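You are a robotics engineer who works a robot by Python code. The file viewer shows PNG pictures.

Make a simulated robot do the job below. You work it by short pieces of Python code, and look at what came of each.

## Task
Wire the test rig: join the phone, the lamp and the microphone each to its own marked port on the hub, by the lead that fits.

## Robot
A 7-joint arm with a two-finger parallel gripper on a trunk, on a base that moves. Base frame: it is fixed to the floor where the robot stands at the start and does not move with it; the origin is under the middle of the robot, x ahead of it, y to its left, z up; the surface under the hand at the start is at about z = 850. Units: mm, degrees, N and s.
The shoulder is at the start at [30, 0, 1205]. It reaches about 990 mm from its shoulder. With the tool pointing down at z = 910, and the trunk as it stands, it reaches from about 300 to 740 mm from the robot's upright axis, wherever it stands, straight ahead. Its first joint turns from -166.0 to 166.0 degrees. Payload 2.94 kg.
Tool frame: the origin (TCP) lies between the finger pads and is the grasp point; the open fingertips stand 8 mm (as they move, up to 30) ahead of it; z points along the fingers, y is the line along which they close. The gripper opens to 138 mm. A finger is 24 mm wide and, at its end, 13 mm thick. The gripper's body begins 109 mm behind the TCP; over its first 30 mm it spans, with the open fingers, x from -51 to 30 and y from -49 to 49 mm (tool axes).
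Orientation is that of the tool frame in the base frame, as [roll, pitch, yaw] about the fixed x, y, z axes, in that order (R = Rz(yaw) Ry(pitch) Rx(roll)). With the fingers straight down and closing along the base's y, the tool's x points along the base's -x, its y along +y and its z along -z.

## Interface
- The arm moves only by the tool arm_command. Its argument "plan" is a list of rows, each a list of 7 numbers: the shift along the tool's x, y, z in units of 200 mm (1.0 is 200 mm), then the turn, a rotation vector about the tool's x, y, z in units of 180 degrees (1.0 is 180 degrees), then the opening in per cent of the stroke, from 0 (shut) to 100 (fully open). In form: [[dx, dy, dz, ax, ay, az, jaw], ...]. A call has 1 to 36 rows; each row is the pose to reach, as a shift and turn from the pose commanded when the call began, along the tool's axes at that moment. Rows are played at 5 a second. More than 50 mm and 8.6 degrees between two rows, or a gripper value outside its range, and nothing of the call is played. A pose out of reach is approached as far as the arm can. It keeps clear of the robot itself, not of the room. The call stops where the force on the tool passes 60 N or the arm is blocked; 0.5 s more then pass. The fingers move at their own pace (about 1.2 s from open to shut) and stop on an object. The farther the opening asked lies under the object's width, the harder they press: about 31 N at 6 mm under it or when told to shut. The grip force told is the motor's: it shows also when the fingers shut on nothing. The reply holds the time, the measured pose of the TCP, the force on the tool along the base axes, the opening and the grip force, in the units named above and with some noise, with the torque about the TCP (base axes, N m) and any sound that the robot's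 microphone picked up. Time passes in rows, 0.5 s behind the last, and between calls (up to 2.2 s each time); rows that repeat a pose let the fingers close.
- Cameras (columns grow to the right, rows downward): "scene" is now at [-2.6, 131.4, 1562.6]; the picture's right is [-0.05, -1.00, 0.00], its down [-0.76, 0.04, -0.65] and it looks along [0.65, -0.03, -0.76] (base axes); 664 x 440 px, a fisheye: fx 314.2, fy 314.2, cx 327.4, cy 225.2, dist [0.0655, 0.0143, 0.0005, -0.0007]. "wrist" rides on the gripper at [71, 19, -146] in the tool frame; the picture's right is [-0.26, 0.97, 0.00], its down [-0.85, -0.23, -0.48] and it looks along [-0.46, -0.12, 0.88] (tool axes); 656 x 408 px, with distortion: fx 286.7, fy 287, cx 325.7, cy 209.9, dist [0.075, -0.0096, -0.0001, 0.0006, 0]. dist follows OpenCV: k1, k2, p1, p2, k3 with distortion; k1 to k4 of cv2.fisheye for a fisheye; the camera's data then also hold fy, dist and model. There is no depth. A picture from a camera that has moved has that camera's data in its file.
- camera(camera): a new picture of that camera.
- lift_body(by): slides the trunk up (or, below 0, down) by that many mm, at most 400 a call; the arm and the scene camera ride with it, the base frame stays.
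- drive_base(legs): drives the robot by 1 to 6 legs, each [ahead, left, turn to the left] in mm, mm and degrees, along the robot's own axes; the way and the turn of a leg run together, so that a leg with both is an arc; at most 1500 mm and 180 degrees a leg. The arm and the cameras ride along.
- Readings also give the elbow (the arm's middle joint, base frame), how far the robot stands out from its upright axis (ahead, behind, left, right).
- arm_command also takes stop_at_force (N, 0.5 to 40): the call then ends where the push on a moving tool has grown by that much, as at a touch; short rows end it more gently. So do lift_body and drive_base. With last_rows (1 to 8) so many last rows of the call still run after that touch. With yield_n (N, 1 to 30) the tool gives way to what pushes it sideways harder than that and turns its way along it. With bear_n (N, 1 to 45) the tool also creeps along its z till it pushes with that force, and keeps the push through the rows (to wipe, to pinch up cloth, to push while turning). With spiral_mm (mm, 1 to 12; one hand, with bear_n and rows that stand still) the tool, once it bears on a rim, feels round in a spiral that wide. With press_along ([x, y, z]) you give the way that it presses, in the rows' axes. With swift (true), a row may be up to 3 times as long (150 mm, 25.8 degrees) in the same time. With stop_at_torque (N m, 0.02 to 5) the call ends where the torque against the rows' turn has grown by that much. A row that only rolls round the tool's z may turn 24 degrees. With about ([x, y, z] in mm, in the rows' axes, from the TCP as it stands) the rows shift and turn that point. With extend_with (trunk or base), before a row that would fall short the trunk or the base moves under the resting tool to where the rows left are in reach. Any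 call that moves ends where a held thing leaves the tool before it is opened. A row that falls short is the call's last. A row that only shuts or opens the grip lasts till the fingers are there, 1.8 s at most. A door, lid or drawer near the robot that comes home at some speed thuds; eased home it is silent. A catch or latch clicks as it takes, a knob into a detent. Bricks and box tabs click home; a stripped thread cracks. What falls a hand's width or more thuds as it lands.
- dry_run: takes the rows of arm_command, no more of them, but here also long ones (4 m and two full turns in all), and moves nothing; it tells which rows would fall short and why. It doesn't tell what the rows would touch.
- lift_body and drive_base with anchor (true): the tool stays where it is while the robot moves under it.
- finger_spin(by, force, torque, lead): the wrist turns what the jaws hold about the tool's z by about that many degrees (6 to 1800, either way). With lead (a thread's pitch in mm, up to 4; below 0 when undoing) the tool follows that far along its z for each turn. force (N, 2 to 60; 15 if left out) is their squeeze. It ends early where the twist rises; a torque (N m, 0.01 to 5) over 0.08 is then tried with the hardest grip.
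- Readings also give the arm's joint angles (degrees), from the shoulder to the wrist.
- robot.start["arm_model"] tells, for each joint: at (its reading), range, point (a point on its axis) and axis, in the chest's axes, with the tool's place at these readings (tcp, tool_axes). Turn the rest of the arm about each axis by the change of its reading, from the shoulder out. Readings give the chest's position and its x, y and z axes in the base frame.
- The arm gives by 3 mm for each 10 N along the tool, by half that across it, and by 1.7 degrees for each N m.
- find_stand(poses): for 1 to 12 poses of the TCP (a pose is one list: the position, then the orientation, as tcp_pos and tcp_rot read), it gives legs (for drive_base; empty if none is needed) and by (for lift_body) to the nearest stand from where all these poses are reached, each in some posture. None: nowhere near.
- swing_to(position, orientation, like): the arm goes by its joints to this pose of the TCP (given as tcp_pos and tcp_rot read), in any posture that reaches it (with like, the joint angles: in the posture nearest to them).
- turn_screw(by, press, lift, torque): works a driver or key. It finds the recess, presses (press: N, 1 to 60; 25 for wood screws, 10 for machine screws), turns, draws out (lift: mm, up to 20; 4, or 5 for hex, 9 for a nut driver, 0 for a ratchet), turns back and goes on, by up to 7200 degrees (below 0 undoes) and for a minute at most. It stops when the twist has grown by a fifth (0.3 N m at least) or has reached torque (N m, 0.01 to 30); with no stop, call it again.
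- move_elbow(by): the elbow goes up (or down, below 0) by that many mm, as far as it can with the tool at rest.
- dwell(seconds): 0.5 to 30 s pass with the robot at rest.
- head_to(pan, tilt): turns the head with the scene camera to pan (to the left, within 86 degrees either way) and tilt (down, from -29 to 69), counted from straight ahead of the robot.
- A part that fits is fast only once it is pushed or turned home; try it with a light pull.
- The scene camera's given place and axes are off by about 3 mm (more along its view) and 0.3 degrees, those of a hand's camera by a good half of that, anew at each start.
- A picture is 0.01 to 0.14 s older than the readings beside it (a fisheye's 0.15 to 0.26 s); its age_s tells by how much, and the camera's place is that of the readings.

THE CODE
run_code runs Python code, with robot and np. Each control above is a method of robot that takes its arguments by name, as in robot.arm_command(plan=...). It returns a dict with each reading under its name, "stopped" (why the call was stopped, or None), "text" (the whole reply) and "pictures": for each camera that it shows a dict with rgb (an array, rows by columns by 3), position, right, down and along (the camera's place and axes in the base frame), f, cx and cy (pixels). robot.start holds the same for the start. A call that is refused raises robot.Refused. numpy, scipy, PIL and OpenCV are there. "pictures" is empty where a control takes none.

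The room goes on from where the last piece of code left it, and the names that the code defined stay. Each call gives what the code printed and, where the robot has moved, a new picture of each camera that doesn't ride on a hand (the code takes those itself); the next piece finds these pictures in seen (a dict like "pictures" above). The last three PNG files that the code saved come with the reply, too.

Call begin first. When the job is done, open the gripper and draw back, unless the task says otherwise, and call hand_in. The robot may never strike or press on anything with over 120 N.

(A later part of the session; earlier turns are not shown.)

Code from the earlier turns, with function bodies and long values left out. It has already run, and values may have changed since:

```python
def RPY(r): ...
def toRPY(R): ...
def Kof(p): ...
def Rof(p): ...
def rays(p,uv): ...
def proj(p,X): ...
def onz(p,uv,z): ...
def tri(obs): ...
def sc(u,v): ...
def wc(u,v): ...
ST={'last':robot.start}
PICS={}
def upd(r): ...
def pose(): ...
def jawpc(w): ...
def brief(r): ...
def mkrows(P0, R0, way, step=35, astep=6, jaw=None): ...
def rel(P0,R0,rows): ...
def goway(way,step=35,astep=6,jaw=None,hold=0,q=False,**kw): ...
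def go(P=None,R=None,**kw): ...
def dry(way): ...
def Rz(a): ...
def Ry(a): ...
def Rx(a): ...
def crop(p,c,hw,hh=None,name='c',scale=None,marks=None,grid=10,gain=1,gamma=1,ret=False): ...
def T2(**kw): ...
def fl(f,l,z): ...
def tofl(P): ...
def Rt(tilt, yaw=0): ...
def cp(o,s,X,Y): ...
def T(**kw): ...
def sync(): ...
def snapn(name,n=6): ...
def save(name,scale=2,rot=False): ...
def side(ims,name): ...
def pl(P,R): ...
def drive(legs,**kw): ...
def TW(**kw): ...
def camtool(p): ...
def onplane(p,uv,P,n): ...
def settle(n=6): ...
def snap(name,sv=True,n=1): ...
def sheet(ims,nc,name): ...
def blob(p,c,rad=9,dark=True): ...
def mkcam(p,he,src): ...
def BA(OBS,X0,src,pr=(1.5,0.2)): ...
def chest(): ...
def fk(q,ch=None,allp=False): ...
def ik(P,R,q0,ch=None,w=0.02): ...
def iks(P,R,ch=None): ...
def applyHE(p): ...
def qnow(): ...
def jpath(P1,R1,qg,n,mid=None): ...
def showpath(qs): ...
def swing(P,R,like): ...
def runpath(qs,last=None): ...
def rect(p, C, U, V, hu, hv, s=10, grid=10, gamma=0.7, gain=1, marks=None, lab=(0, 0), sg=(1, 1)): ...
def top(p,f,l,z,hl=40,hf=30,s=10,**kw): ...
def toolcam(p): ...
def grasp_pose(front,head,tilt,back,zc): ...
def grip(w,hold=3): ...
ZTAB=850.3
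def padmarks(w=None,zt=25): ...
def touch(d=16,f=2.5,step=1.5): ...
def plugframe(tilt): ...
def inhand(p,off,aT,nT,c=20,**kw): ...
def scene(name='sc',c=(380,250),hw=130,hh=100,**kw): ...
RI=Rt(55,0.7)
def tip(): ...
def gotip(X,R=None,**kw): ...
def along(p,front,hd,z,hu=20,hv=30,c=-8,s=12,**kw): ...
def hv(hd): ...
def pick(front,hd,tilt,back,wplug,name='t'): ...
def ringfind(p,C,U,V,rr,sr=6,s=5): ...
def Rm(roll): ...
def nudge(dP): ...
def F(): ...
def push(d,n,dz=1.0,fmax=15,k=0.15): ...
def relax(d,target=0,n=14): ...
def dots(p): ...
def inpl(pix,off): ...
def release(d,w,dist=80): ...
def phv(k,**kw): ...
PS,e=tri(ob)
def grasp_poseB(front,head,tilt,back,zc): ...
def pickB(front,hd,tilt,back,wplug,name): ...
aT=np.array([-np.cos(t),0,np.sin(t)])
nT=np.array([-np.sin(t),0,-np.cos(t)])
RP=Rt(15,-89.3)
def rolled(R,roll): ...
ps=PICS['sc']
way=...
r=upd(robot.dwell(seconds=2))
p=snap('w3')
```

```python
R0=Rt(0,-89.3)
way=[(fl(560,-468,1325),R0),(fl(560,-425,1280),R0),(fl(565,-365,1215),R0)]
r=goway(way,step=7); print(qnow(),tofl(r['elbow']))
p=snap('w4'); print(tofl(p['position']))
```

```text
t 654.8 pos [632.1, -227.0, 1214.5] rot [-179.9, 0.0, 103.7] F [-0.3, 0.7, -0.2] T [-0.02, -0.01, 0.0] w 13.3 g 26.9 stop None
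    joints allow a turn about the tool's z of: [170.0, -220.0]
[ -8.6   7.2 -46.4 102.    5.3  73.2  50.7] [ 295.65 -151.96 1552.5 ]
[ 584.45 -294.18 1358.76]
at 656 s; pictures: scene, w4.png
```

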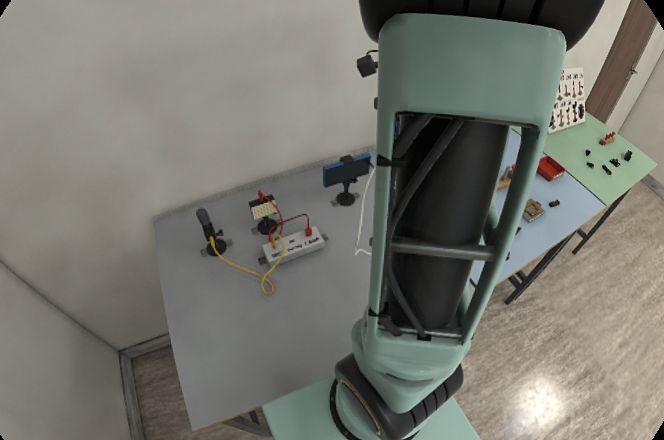

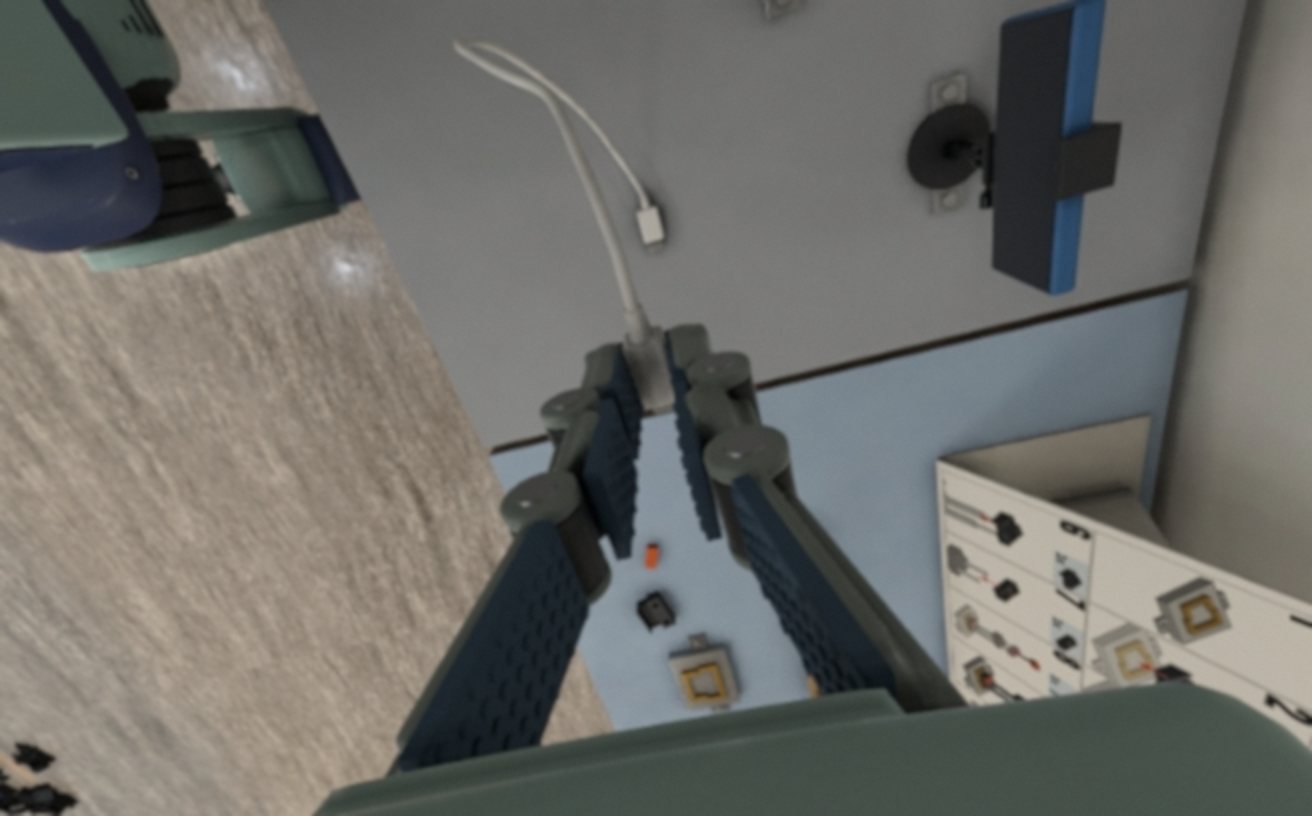

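```python
tipT=aT*26.5-nT*26.1+np.array([0,-0.3,0])
DP=fl(*hv(-89.3))
way=[(fl(600,-320,1160),R0),(fl(680,-285,1110),Rt(8,-89.3)),(fl(765,-255,1060),RP),(PS-DP*30-RP@tipT+[0,0,15],RP),(PS-DP*25-RP@tipT,RP)]
dry(way)
r=goway(way,step=9); print(qnow(),tofl(r['elbow']))
r=upd(robot.head_to(pan=0,tilt=55))
p=snap('w5',n=3); print(tofl(tip()),tofl(F()))
crop(p,(335,210),40,45,'c',gamma=.7,marks=proj(p,[PS,tip()]))
```

```text
every row is in reach
t 665.6 pos [836.2, -69.6, 995.1] rot [180.0, 14.9, 103.7] F [-0.1, 0.3, -0.6] T [0.03, -0.02, -0.03] w 13.3 g 27.5 stop None
    joints allow a turn about the tool's z of: [120.0, -290.0]
[-17.4  49.3 -36.2  82.5  14.9  53.   73.3] [ 504.41  -68.92 1416.7 ]
[ 798.69 -283.99  968.45] [ 0.14 -0.15  0.04]
c origin 295 165 scale 10
at 670 s; pictures: scene, w5.png, c.png
```

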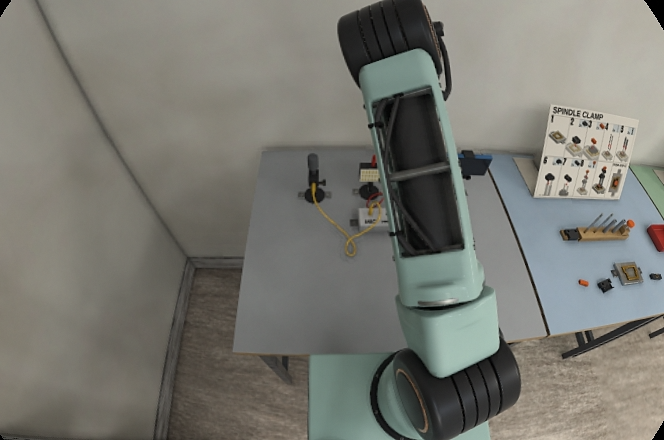

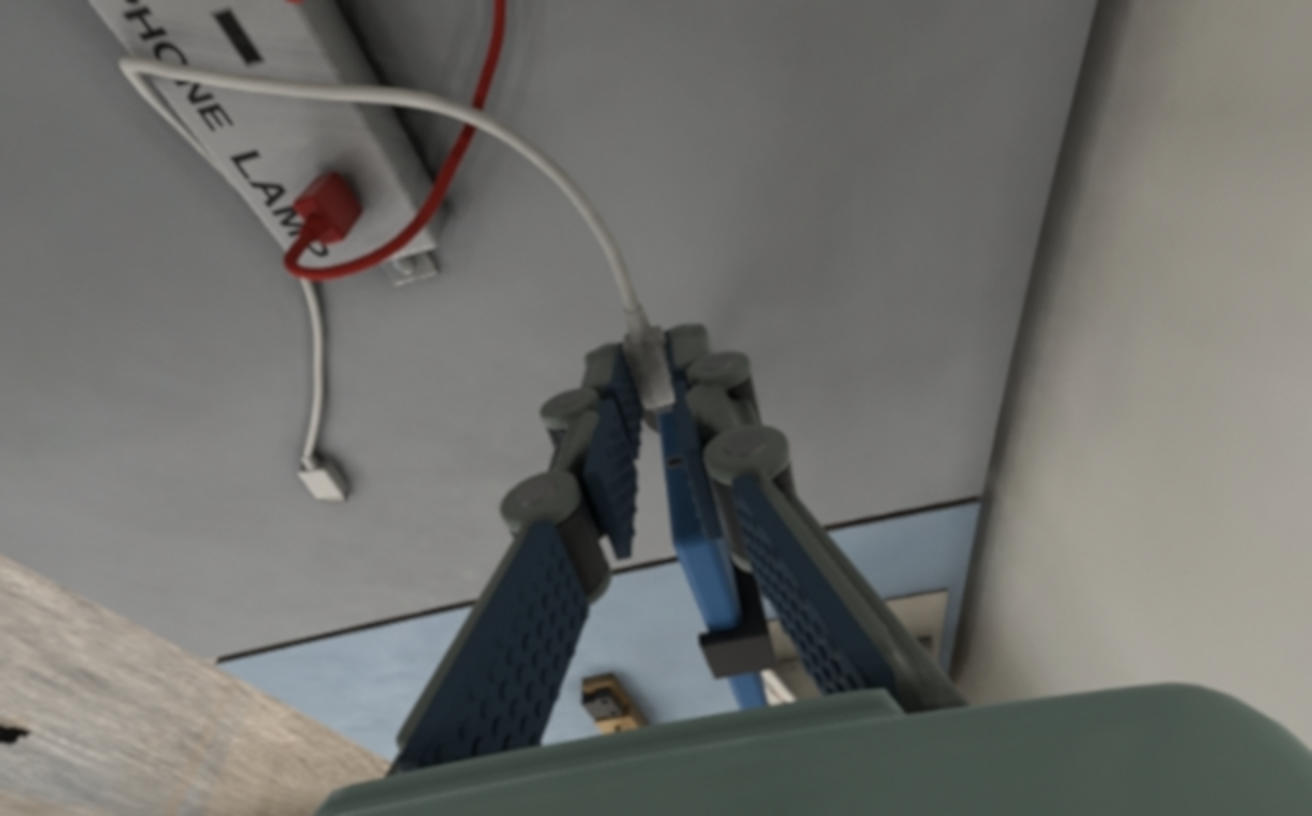

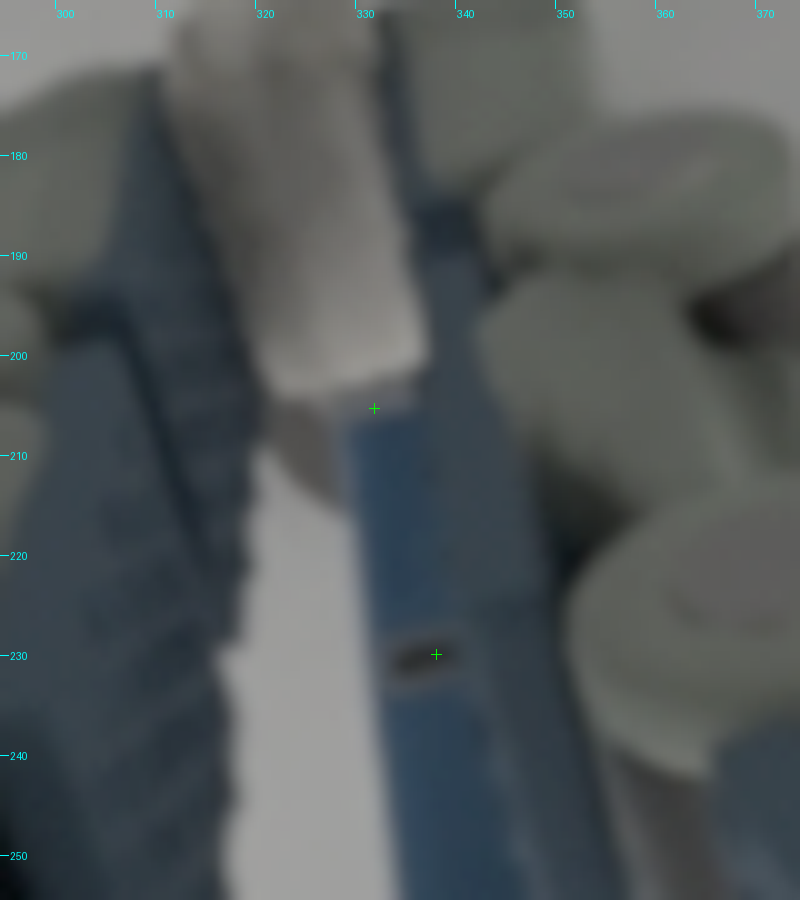

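```python
o=(295,165)
print(inpl([cp(o,10,388,670),cp(o,10,425,661)],26.1),inpl([cp(o,10,328,425),cp(o,10,415,408)],24.8))
r=gotip(PS-DP*8,RP,step=4)
p=snap('w6',sv=False,n=3); print(tofl(tip()))
crop(p,(332,208),20,20,'c',gamma=.7,scale=20,grid=5)
```

```text
[[-5.56 52.86]
 [-2.66 52.8 ]] [[-3.44 26.06]
 [ 2.66 26.4 ]]
t 670.9 pos [839.6, -86.3, 993.7] rot [180.0, 14.9, 103.7] F [0.7, 0.8, -0.3] T [0.04, 0.01, -0.01] w 13.3 g 26.9 stop None
    joints allow a turn about the tool's z of: [120.0, -280.0]
[ 798.21 -300.61  967.55]
c origin 312 188 scale 20
at 673 s; pictures: scene, c.png
```

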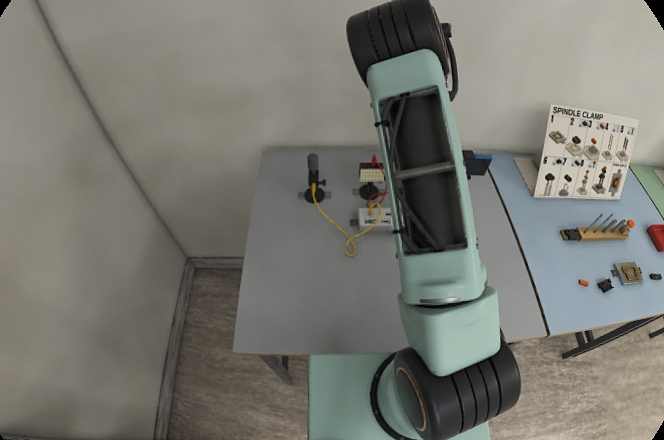

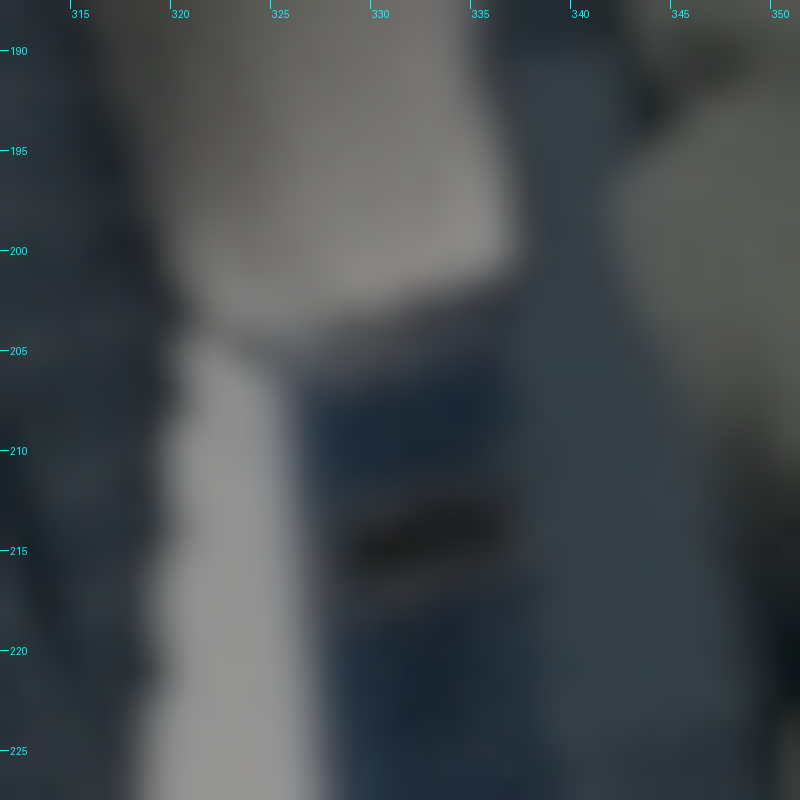

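```python
o=(312,188)
d1=inpl([cp(o,20,342,558)],26.1); d2=inpl([cp(o,20,300,378)],24.8); print(d1,d2)
dy=d1[0,0]+0.35-d2[0,0]; print(dy)
R=ST['cmd'][1]
r=go(ST['cmd'][0]+R[:,1]*dy+DP*5+[0,0,0.5],step=2,q=True)
p=snap('w7',sv=False,n=2); print(tofl(tip()))
r=go(ST['cmd'][0]+DP*8,step=1,stop_at_force=2.5)
p=snap('w8',sv=False,n=2); print(tofl(tip()),tofl(F()))
side([crop(k,(332,208),15,20,gamma=.6,scale=18,grid=5,ret=True) for k in ('w7','w8')],'c')
```

```text
[[-4.78 35.38]] [[-3.83 25.35]]
-0.6064528499383055
[ 797.03 -305.26  969.75]
t 677.0 pos [839.7, -95.3, 994.2] rot [180.0, 14.9, 103.7] F [-0.3, -0.4, -0.7] T [0.02, 0.0, -0.01] w 13.3 g 27.5 stop stopped in row 6: the force on the tool changed by as much as was asked; the commanded pose now lies on the row's line, as far along as the tool got
    joints allow a turn about the tool's z of: [120.0, -280.0] | stopped in row 6: the force on the tool changed by as much as was asked; the commanded pose now lies on the row's line, as far along as the tool got
[ 796.22 -309.55  968.11] [-0.61  0.34 -2.71]
at 679 s; pictures: scene, c.png
```

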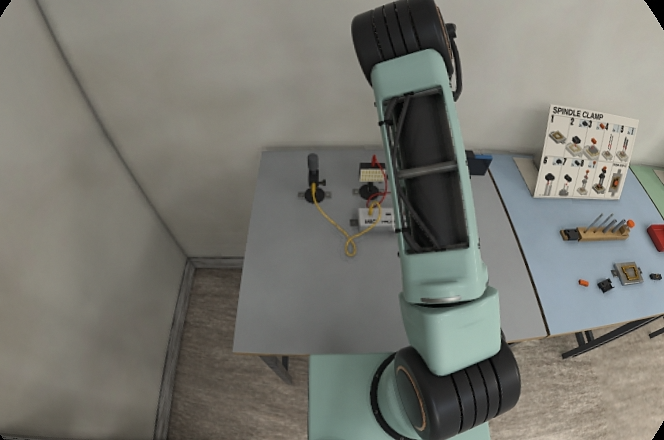

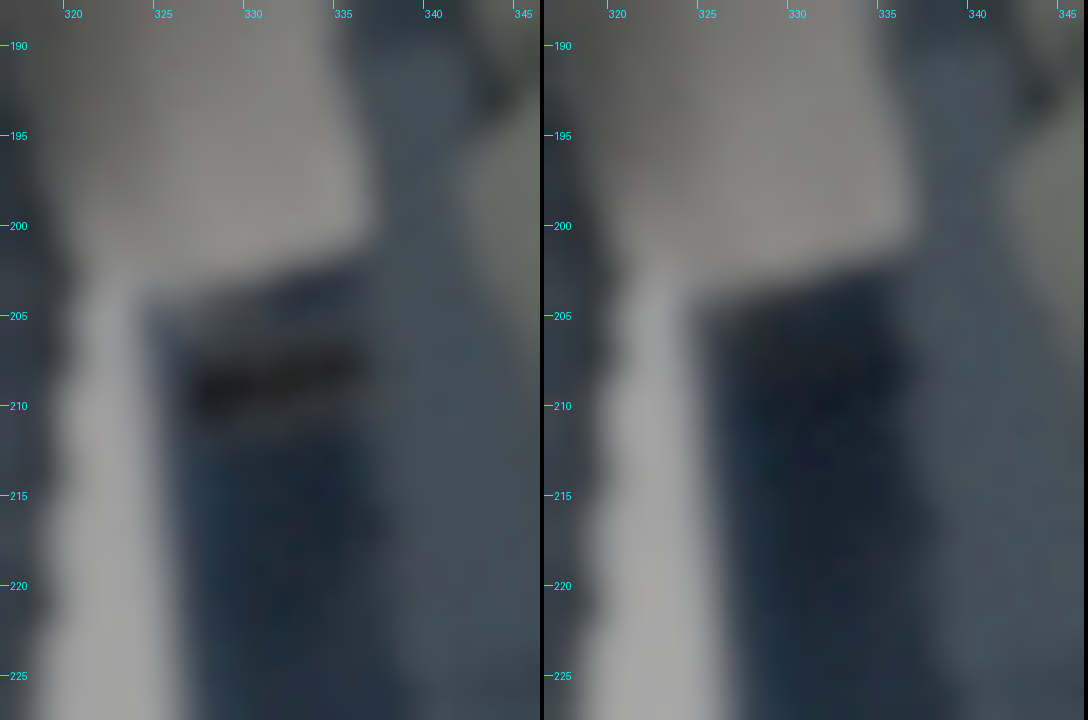

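```python
push(DP,10,fmax=8)
p=snap('w9',sv=False,n=2)
crop(p,(332,208),30,35,'c',gamma=.6,grid=5)
```

```text
0 tip [ 796.2 -309.5  968.1] F [-0.5 -0.1 -2.8] w 13.3
1 tip [ 796.4 -309.9  968. ] F [-0.8  2.3 -0.4] w 13.3
2 tip [ 796.3 -310.   969.1] F [-0.   3.  -2.2] w 13.3
3 tip [ 796.2 -310.1  969.2] F [-0.2  4.1 -0.3] w 13.3
4 tip [ 796.  -311.5  967.6] F [-2.5  5.4  0. ] w 13.3
5 tip [ 795.8 -311.4  967.6] F [-1.   5.9 -0.3] w 13.3
6 tip [ 797.3 -311.2  969.4] F [-0.9  7.  -0.6] w 13.3
7 tip [ 797.2 -311.5  969.3] F [ 0.5  8.  -0.1] w 13.3
8 tip [ 797. -312.  968.] F [0.6 8.1 1.3] w 13.3
c origin 302 173 scale 12
at 691 s; pictures: scene, c.png
```

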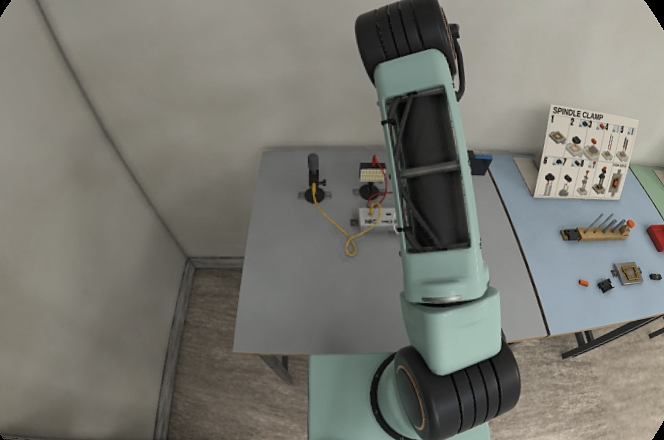

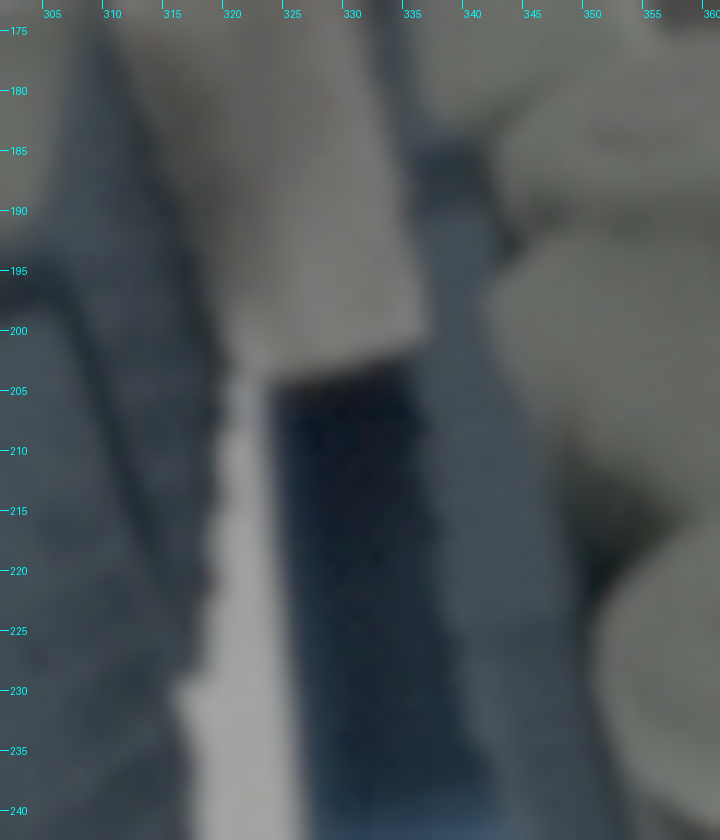

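```python
push(DP,14,fmax=14)
p=snap('w10',sv=False,n=2)
crop(p,(332,208),30,35,'c',gamma=.6,grid=5)
```

```text
0 tip [ 797. -312.  968.] F [0.2 8.5 1.2] w 13.3
1 tip [ 797.1 -312.5  967.9] F [-1.2  9.2  0. ] w 13.3
2 tip [ 797.2 -312.5  967.9] F [ 0.1  9.8 -0. ] w 13.3
    ['heard: snap'] None
3 tip [ 796.8 -315.6  969.1] F [ 0.3  8.  -1. ] w 13.3
4 tip [ 796.8 -315.6  969. ] F [ 0.3  9.5 -0.1] w 13.3
5 tip [ 796.7 -315.5  968.9] F [-2.1 11.3  0.2] w 13.3
6 tip [ 796.7 -315.5  968.9] F [-2.2 13.1  2. ] w 13.3
7 tip [ 796.8 -315.5  968.9] F [-0.6 14.2  0.1] w 13.3
c origin 302 173 scale 12
at 702 s; pictures: scene, c.png
```

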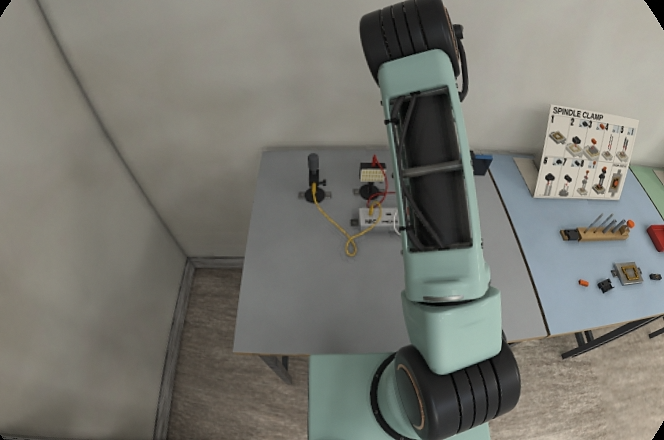

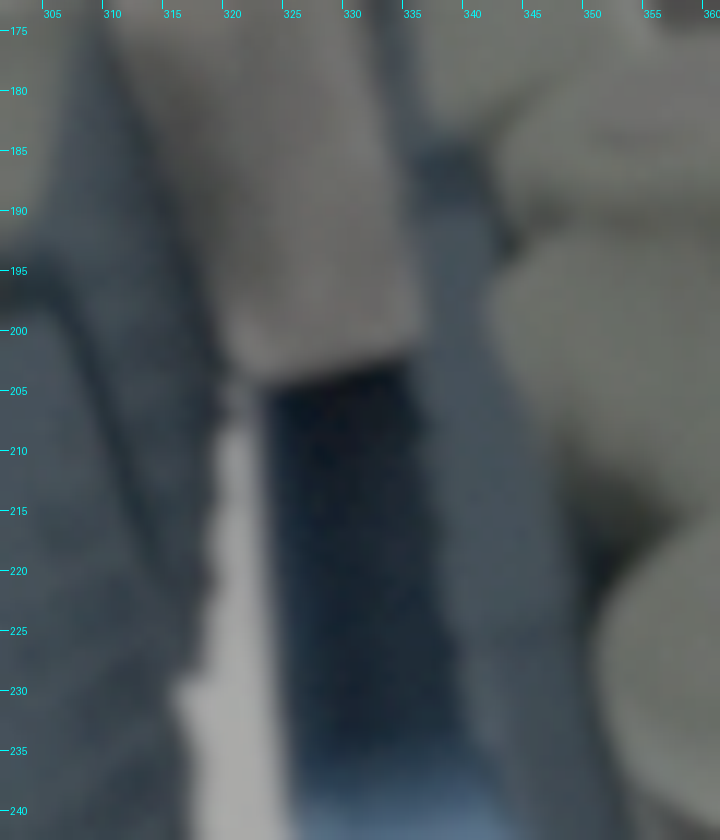

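```python
release(DP,22,dist=90)
snap('w11')
r=goway([(fl(720,-270,1100),Rt(5,-70)),(fl(640,-270,1080),Rt(0,0))],jaw=70); print(qnow(),tofl(r['elbow']))
snap('w12')
```

```text
0 tip [ 796.8 -315.5  968.9] F [-0.1 14.3  0.1]
1 tip [ 796.8 -315.5  968.9] F [ 0.3 10.1 -0.3]
2 tip [ 796.8 -315.6  969.1] F [ 0.6  7.  -0.7]
3 tip [ 796.8 -315.7  969.1] F [ 1.2  4.2 -0.9]
4 tip [ 796.8 -315.7  969.1] F [ 2.3  1.2 -0.8]
5 tip [ 796.8 -315.6  969.1] F [ 2.5  0.  -0.8]
6 tip [ 796.8 -315.6  969.1] F [ 1.  -2.4  1.9]
0 tip [ 796.8 -315.6  969.1] F [ 1.  -2.6  2.1]
1 tip [ 796.9 -315.6  969. ] F [ 0.9 -2.2  0.3]
2 tip [ 796.8 -315.6  968.9] F [-2.5 -0.6  0.1]
3 tip [ 796.8 -315.5  968.9] F [-0.9  1.6  2.2]
4 tip [ 796.8 -315.5  968.9] F [ 0.5  0.9 -0.2]
t 716.6 pos [841.6, -101.2, 995.2] rot [180.0, 14.8, 103.7] F [-0.9, -0.1, 0.2] T [-0.01, 0.0, 0.02] w 22.0 g 0.1 stop None
    mean force: [0.11, 0.09, -0.23] | joints allow a turn about the tool's z of: [130.0, -280.0]
t 719.2 pos [838.1, -92.4, 1013.5] rot [179.9, 14.8, 103.7] F [0.4, -0.1, -0.1] T [0.02, 0.02, 0.02] w 22.0 g 0.1 stop None
    joints allow a turn about the tool's z of: [120.0, -280.0]
t 722.6 pos [834.1, -70.9, 1081.4] rot [179.9, 14.8, 103.7] F [-0.3, -0.3, -0.2] T [-0.01, -0.03, 0.02] w 22.0 g 0.1 stop None
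    joints allow a turn about the tool's z of: [120.0, -280.0]
t 727.3 pos [685.2, -117.5, 1079.1] rot [-179.6, -0.1, -166.9] F [1.1, -0.3, 0.8] T [-0.01, 0.0, 0.0] w 96.4 g 0.2 stop None
    joints allow a turn about the tool's z of: [240.0, -160.0]
[  2.4  17.7 -18.1 110.2   6.3  52.9 -23.1] [ 362.35 -153.01 1536.1 ]
at 728 s; pictures: scene, w11.png, w12.png
```

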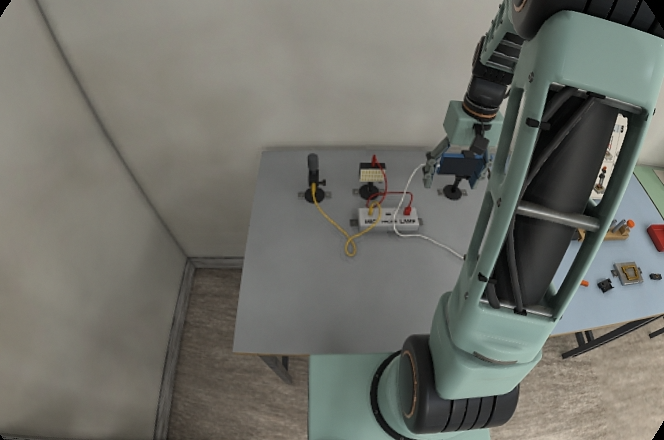

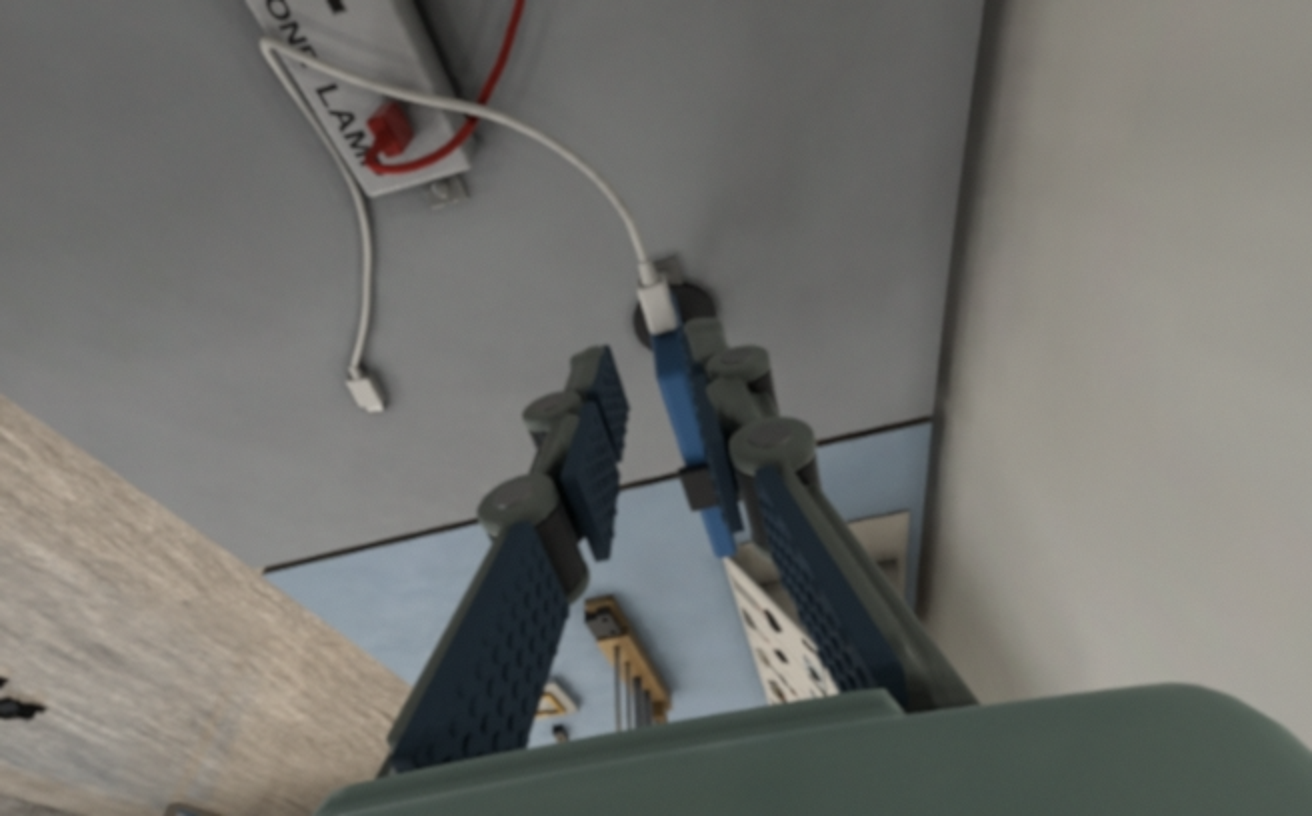

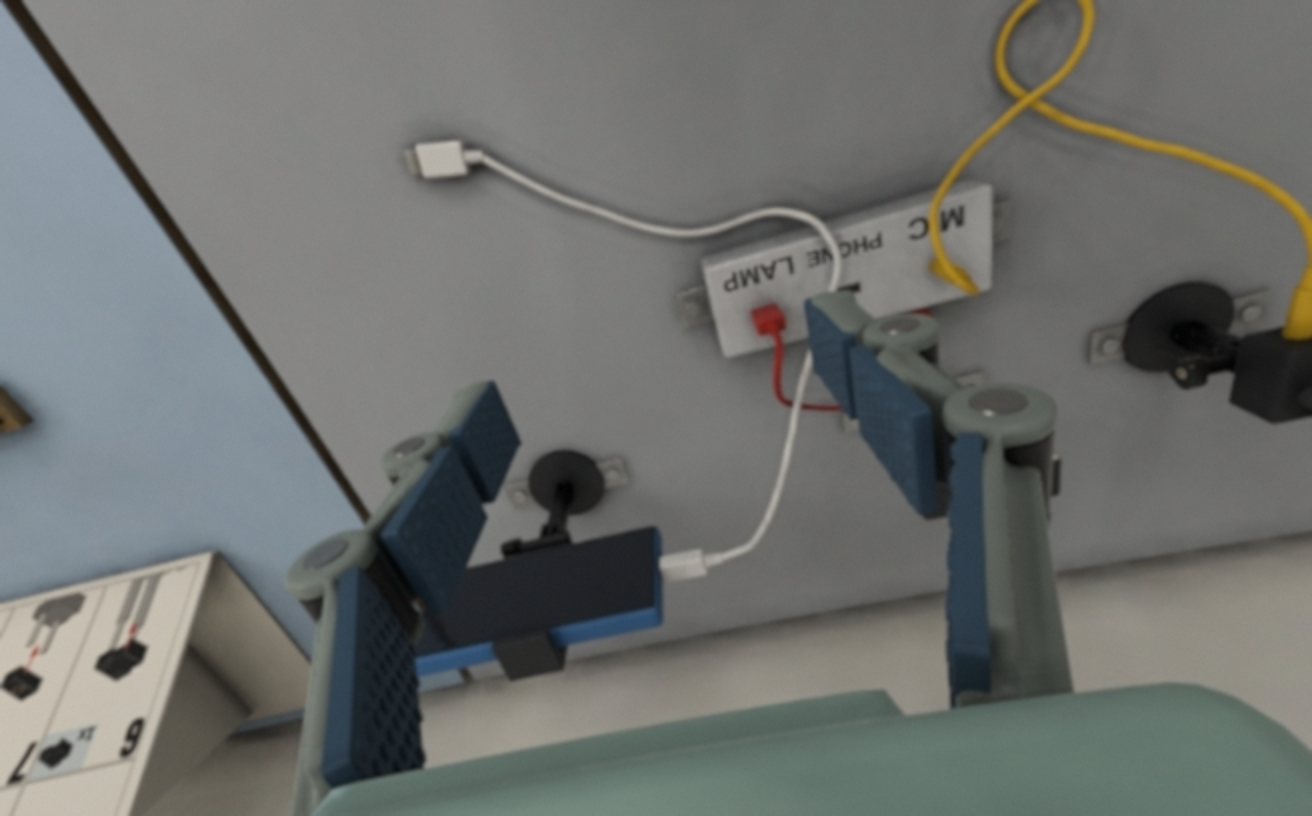

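```python
X=tofl(onz(PICS['w12'],[wc(417,160),wc(464,158)],858)); print(X); hd=np.degrees(np.arctan2(*(X[0]-X[1])[[1,0]]))+360; print(hd)
r=drive([[-140,-28,0]]); settle(); sync()
r=go(fl(X[0][0]+40,X[0][1]+10,915),Rt(20,0),jaw=70); print(qnow())
p=snap('u1',sv=False,n=2)
P,R=grasp_pose(X[0],hd,35,23,ZTAB+35)
r=goway([(P+[0,0,50],Rt(0,30)),(P+[0,0,30],R),(P,R)],jaw=jawpc(44)); print(qnow(),tofl(r['elbow']))
p=snap('u2',sv=False,n=2)
crop('u1',proj(PICS['u1'],fl(*(X[0]+X[1])/2))[0],55,35,'c1',gamma=.8)
side([along(k,X[0],hd,858.3,hu=20,hv=30,c=-12,gamma=.9) for k in ('u1','u2')],'c')
```

```text
[[ 561.79 -389.79  858.  ]
 [ 567.4  -363.46  858.  ]]
257.9661943834586
t 729.9 pos [552.7, -178.4, 1079.8] rot [-179.6, -0.1, -167.0] F [0.4, -0.3, 0.1] T [-0.01, -0.01, 0.0] w 96.4 g 0.1 stop None
   dt 1.6 base [86.1, -149.2, 13.6] fl [  50.04 -164.83    0.  ] [497.0, 283.0, 283.0, 283.0]
t 733.3 pos [676.0, -232.8, 912.6] rot [-179.9, 19.8, -166.7] F [-0.1, 0.7, 0.0] T [0.01, 0.04, -0.04] w 96.4 g 0.0 stop None
    joints allow a turn about the tool's z of: [260.0, -200.0]
[ 28.7  41.8   2.3 106.2  27.9  15.9 -52.7]
t 738.7 pos [637.2, -221.8, 915.2] rot [179.9, -35.1, -88.7] F [0.8, 0.3, -0.4] T [0.03, -0.03, -0.01] w 44.0 g 0.1 stop None
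    joints allow a turn about the tool's z of: [300.0, -130.0]
[ -9.3  51.7 -19.4  95.7 -28.9  43.7 -58.8] [ 382.56 -126.6  1400.4 ]
c1 origin 250 52 scale 10
at 740 s; pictures: scene, c1.png, c.png
```

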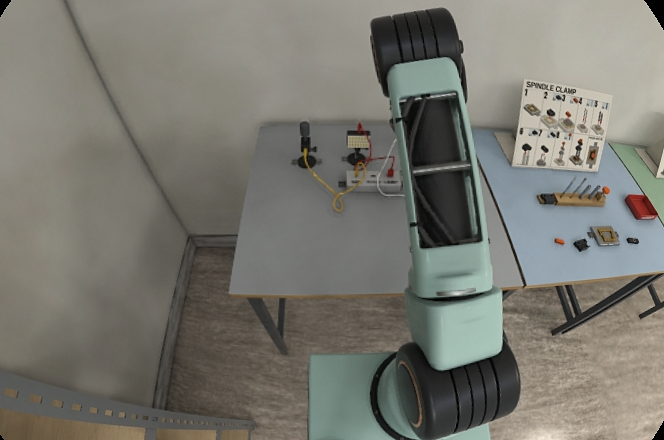

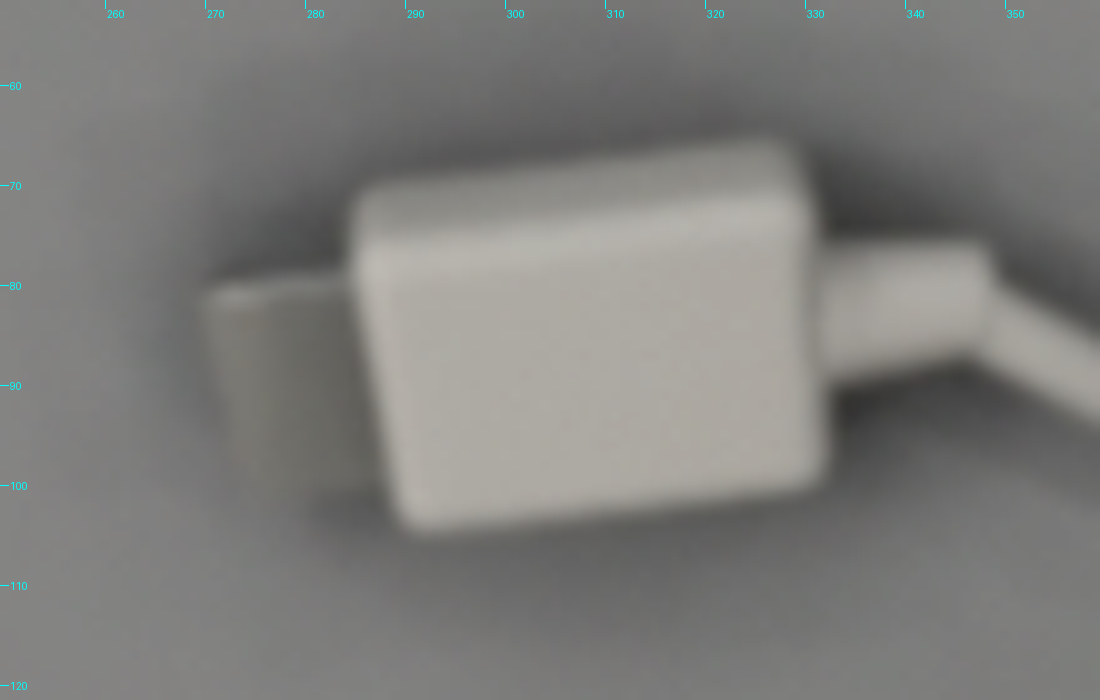

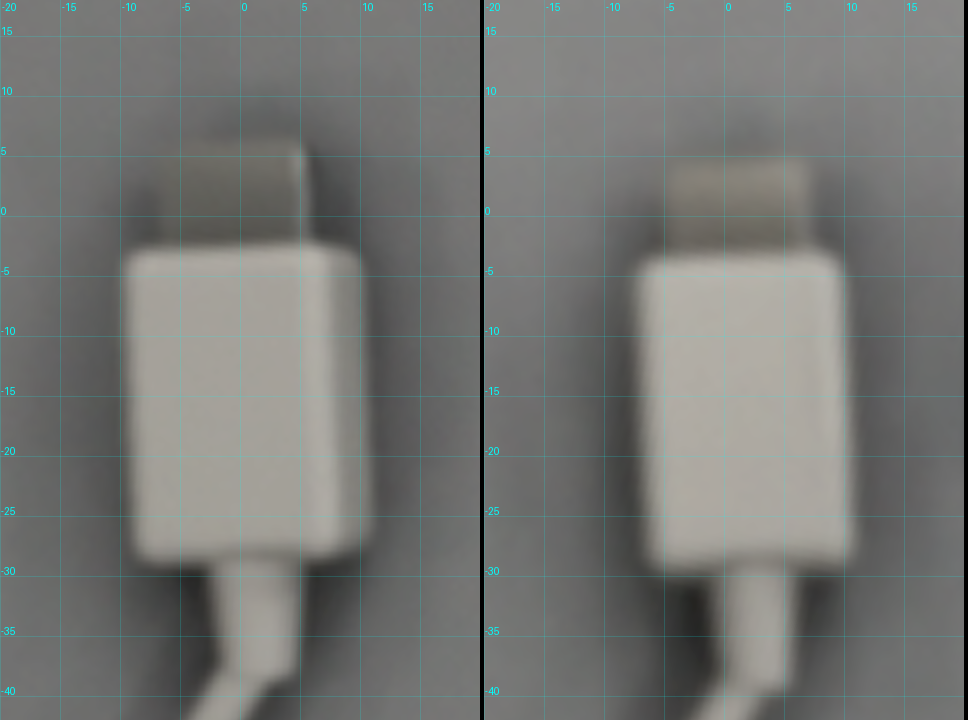

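```python
fr=X[0]+hv(hd)*-3.0+0.6*np.cross(hv(hd),[0,0,1]); hd=hd+2.2
pick(fr,hd,35,22,17,'wa')
aT,nT=plugframe(35); inhand('wa2',22.6,aT,nT,20).save('c2.png')
```

```text
touch corner [ 567.79 -362.09  851.47] [0.21, -0.15, 0.19]
touch corner [ 568.1  -363.59  850.27] [-0.41, 0.36, 0.55]
17.3 11.4
17.3 30.8
17.3 30.7 None
t 757.1 pos [633.0, -218.5, 910.5] rot [179.9, -34.9, -86.6] F [-0.2, 0.0, 0.2] T [0.01, 0.03, -0.01] w 17.3 g 31.4 stop None
    joints allow a turn about the tool's z of: [300.0, -130.0]
grip z 880.1
at 759 s; pictures: scene, c.png, c2.png
```

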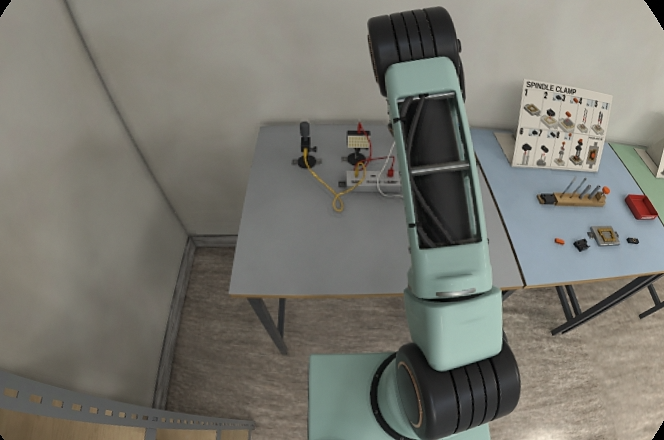

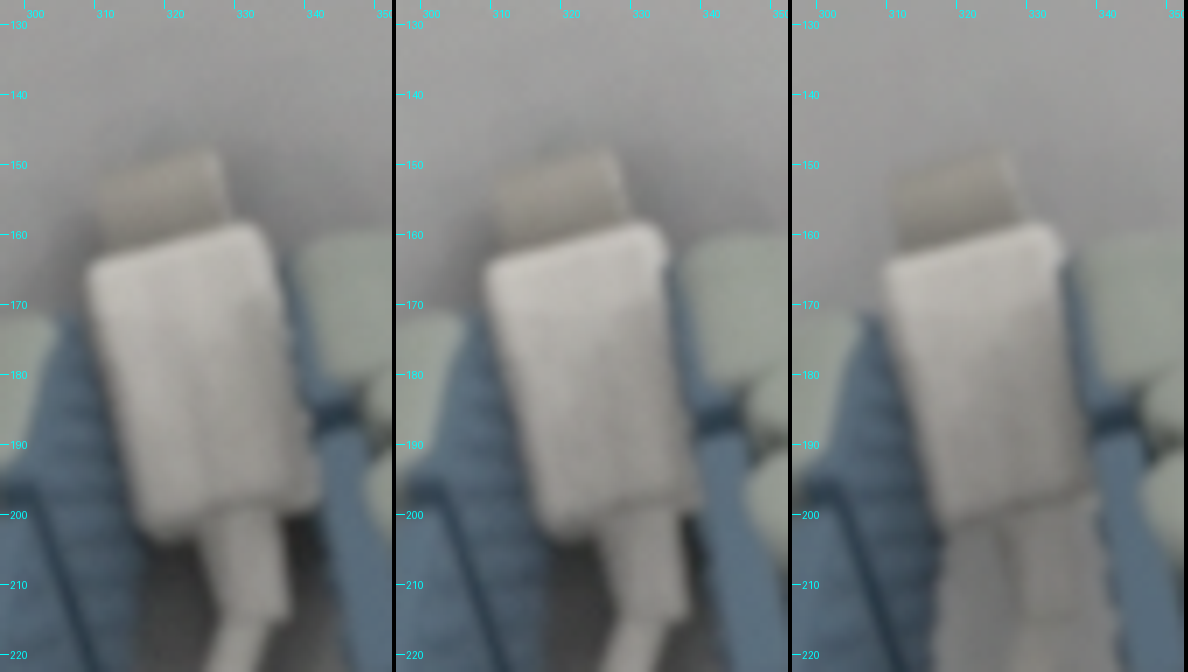

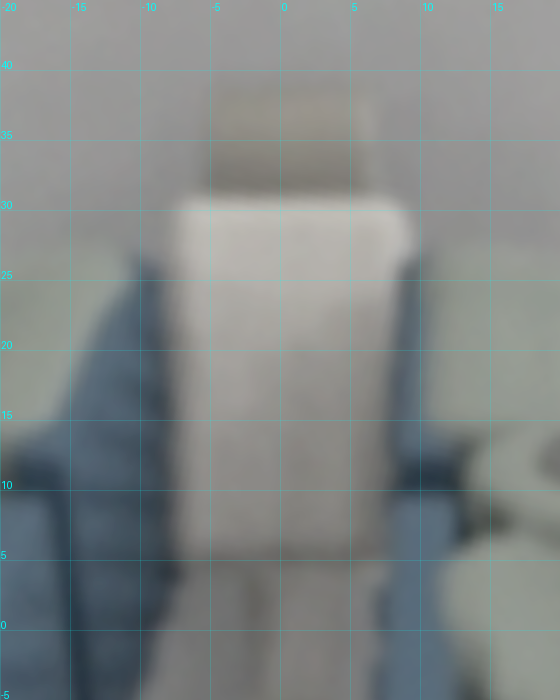

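```python
tipT=aT*39.7-nT*26.3
r=goway([(fl(590,-320,1000),Rt(-30,70)),(fl(630,-290,1110),Rt(-15,50)),(fl(660,-290,1200),Rt(0,30))],step=10,astep=3,stop_at_force=3); print(qnow(),tofl(r['elbow']))
snap('u3'); scene(c=(385,140),hw=100,hh=80)
```

```text
t 771.7 pos [707.9, -134.5, 1201.1] rot [-179.9, 0.0, -137.0] F [-0.1, 0.7, -0.1] T [0.03, -0.01, 0.0] w 17.3 g 30.8 stop None
    joints allow a turn about the tool's z of: [240.0, -140.0]
[  6.4  36.3 -11.6  59.5   6.9  84.7 -45.9] [ 321.12 -199.58 1470.6 ]
sc origin 285 60 scale 5
at 773 s; pictures: scene, u3.png, sc.png
```

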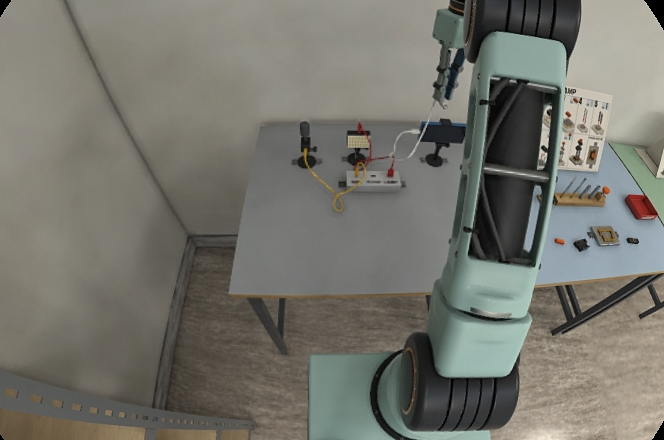

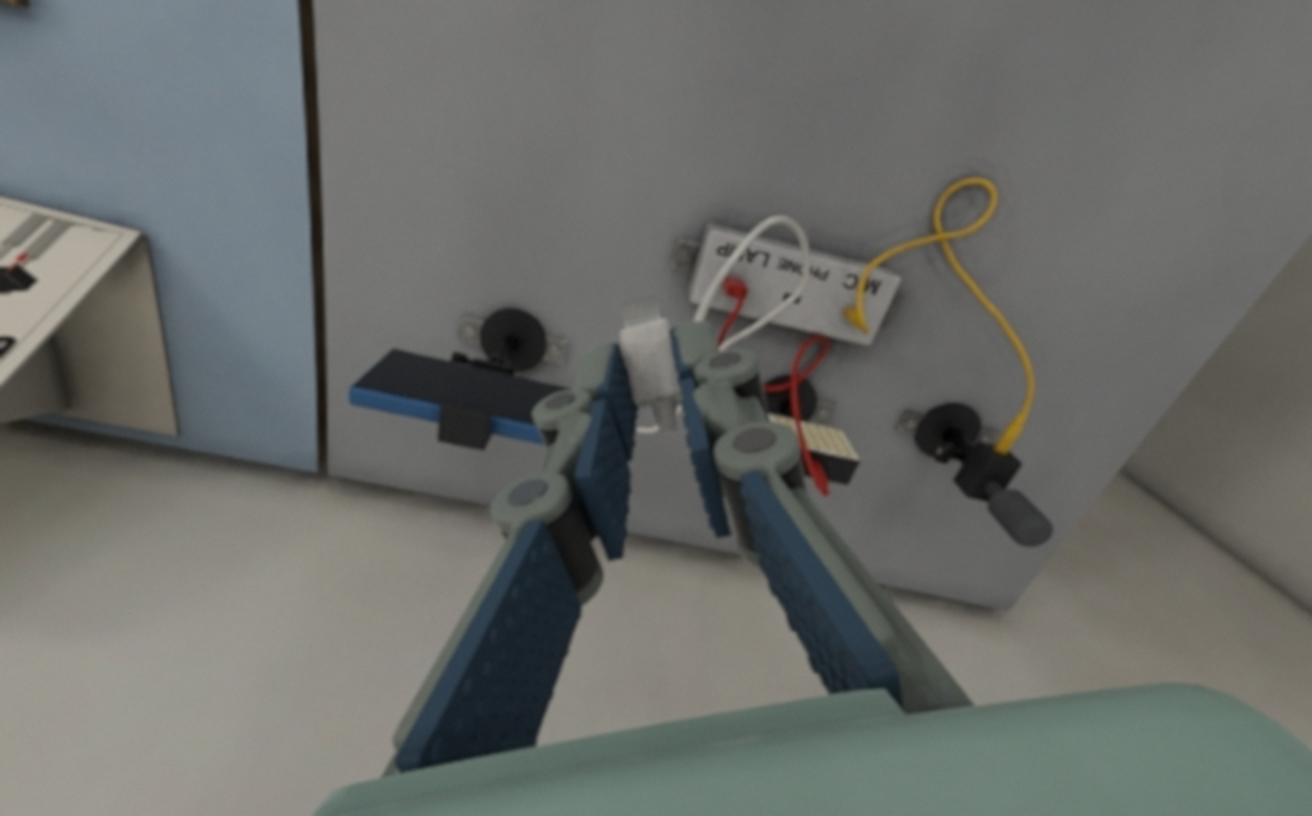

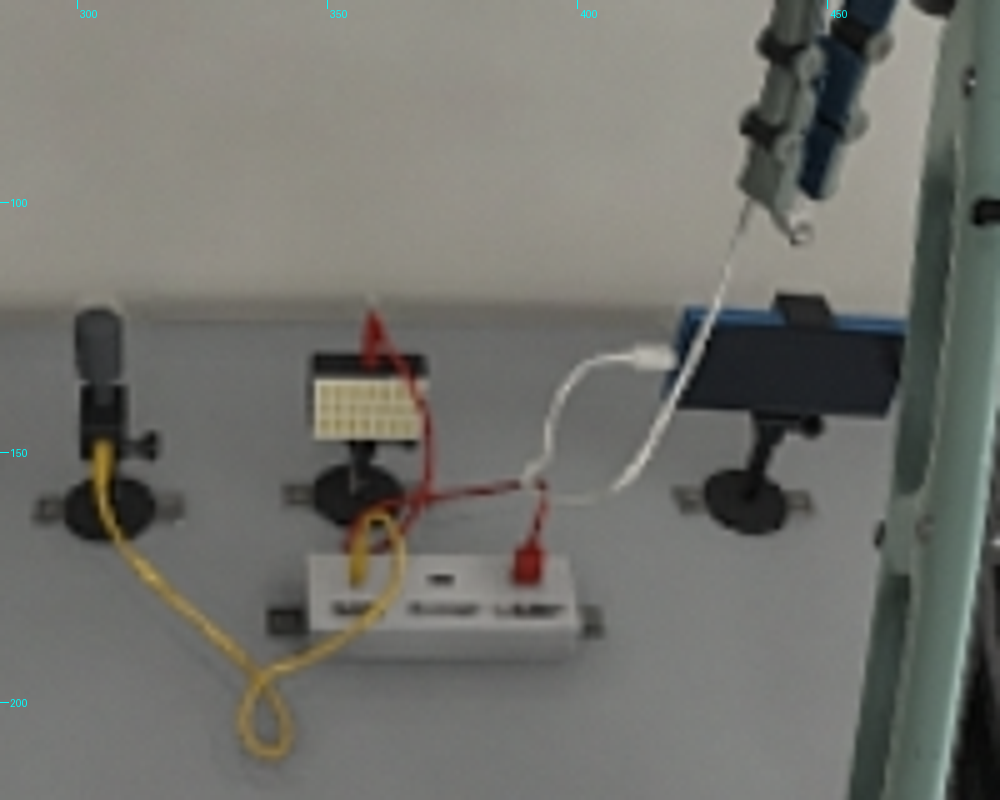

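```python
tg=(fl(745,-300,1200),RI)
qs=jpath(*tg,[15,25,0,110,-20,-15,10],6); showpath(qs)
r=runpath([qs[i] for i in (0,1,2,3,5)],tg)
r=go(fl(760,-290,1190),step=8)
settle(); scene(c=(395,130),hw=100,hh=80); print(tofl(F()))
```

```text
[ -0.  30. -10.  73. -10.  68. -24.] tcp [ 674. -292. 1201.] z [ 0.14 -0.27 -0.95] x [-0.94 -0.34 -0.05] cam [ 580. -261. 1331.] elb [ 288. -170. 1498.]
[ -4.  24.  -8.  86. -27.  52.  -2.] tcp [ 688. -294. 1201.] z [ 0.33 -0.42 -0.84] x [-0.93 -0.29 -0.22] cam [ 571. -236. 1299.] elb [ 258. -158. 1517.]
[ -3.  19.  -6.  98. -44.  35.  20.] tcp [ 702. -295. 1200.] z [ 0.52 -0.44 -0.73] x [-0.85 -0.29 -0.44] cam [ 565. -235. 1265.] elb [ 233. -161. 1529.]
[  2.  17.  -4. 106. -61.  19.  42.] tcp [ 716. -297. 1200.] z [ 0.69 -0.35 -0.64] x [-0.73 -0.26 -0.64] cam [ 566. -247. 1240.] elb [ 219. -172. 1535.]
[  9.  17.  -2. 109. -79.   2.  63.] tcp [ 731. -298. 1200.] z [ 0.79 -0.19 -0.59] x [-0.61 -0.16 -0.77] cam [ 573. -264. 1226.] elb [ 217. -190. 1535.]
[ 18.  20.  -0. 105. -96. -15.  85.] tcp [ 745. -300. 1200.] z [ 0.82  0.01 -0.57] x [-0.57 -0.01 -0.82] cam [ 584. -283. 1226.] elb [ 229. -213. 1528.]
Traceback (most recent call last):
  File "code106", line 4, in <module>
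    r=runpath([qs[i] for i in (0,1,2,3,5)],tg)
  File "code28", line 33, in runpath
    r=swing(P,R,q)
  File "code28", line 25, in swing
    r=upd(robot.swing_to(position=[float(x) for x in P],orientation=[float(x) for x in toRPY(R)],like=[float(x) for x in like]))
          ~~~~~~~~~~~~~~^^^^^^^^^^^^^^^^^^^^^^^^^^^^^^^^^^^^^^^^^^^^^^^^^^^^^^^^^^^^^^^^^^^^^^^^^^^^^^^^^^^^^^^^^^^^^^^^^^^^^^^
Refused: it found no way there; nothing moved
at 777 s; pictures: scene
```

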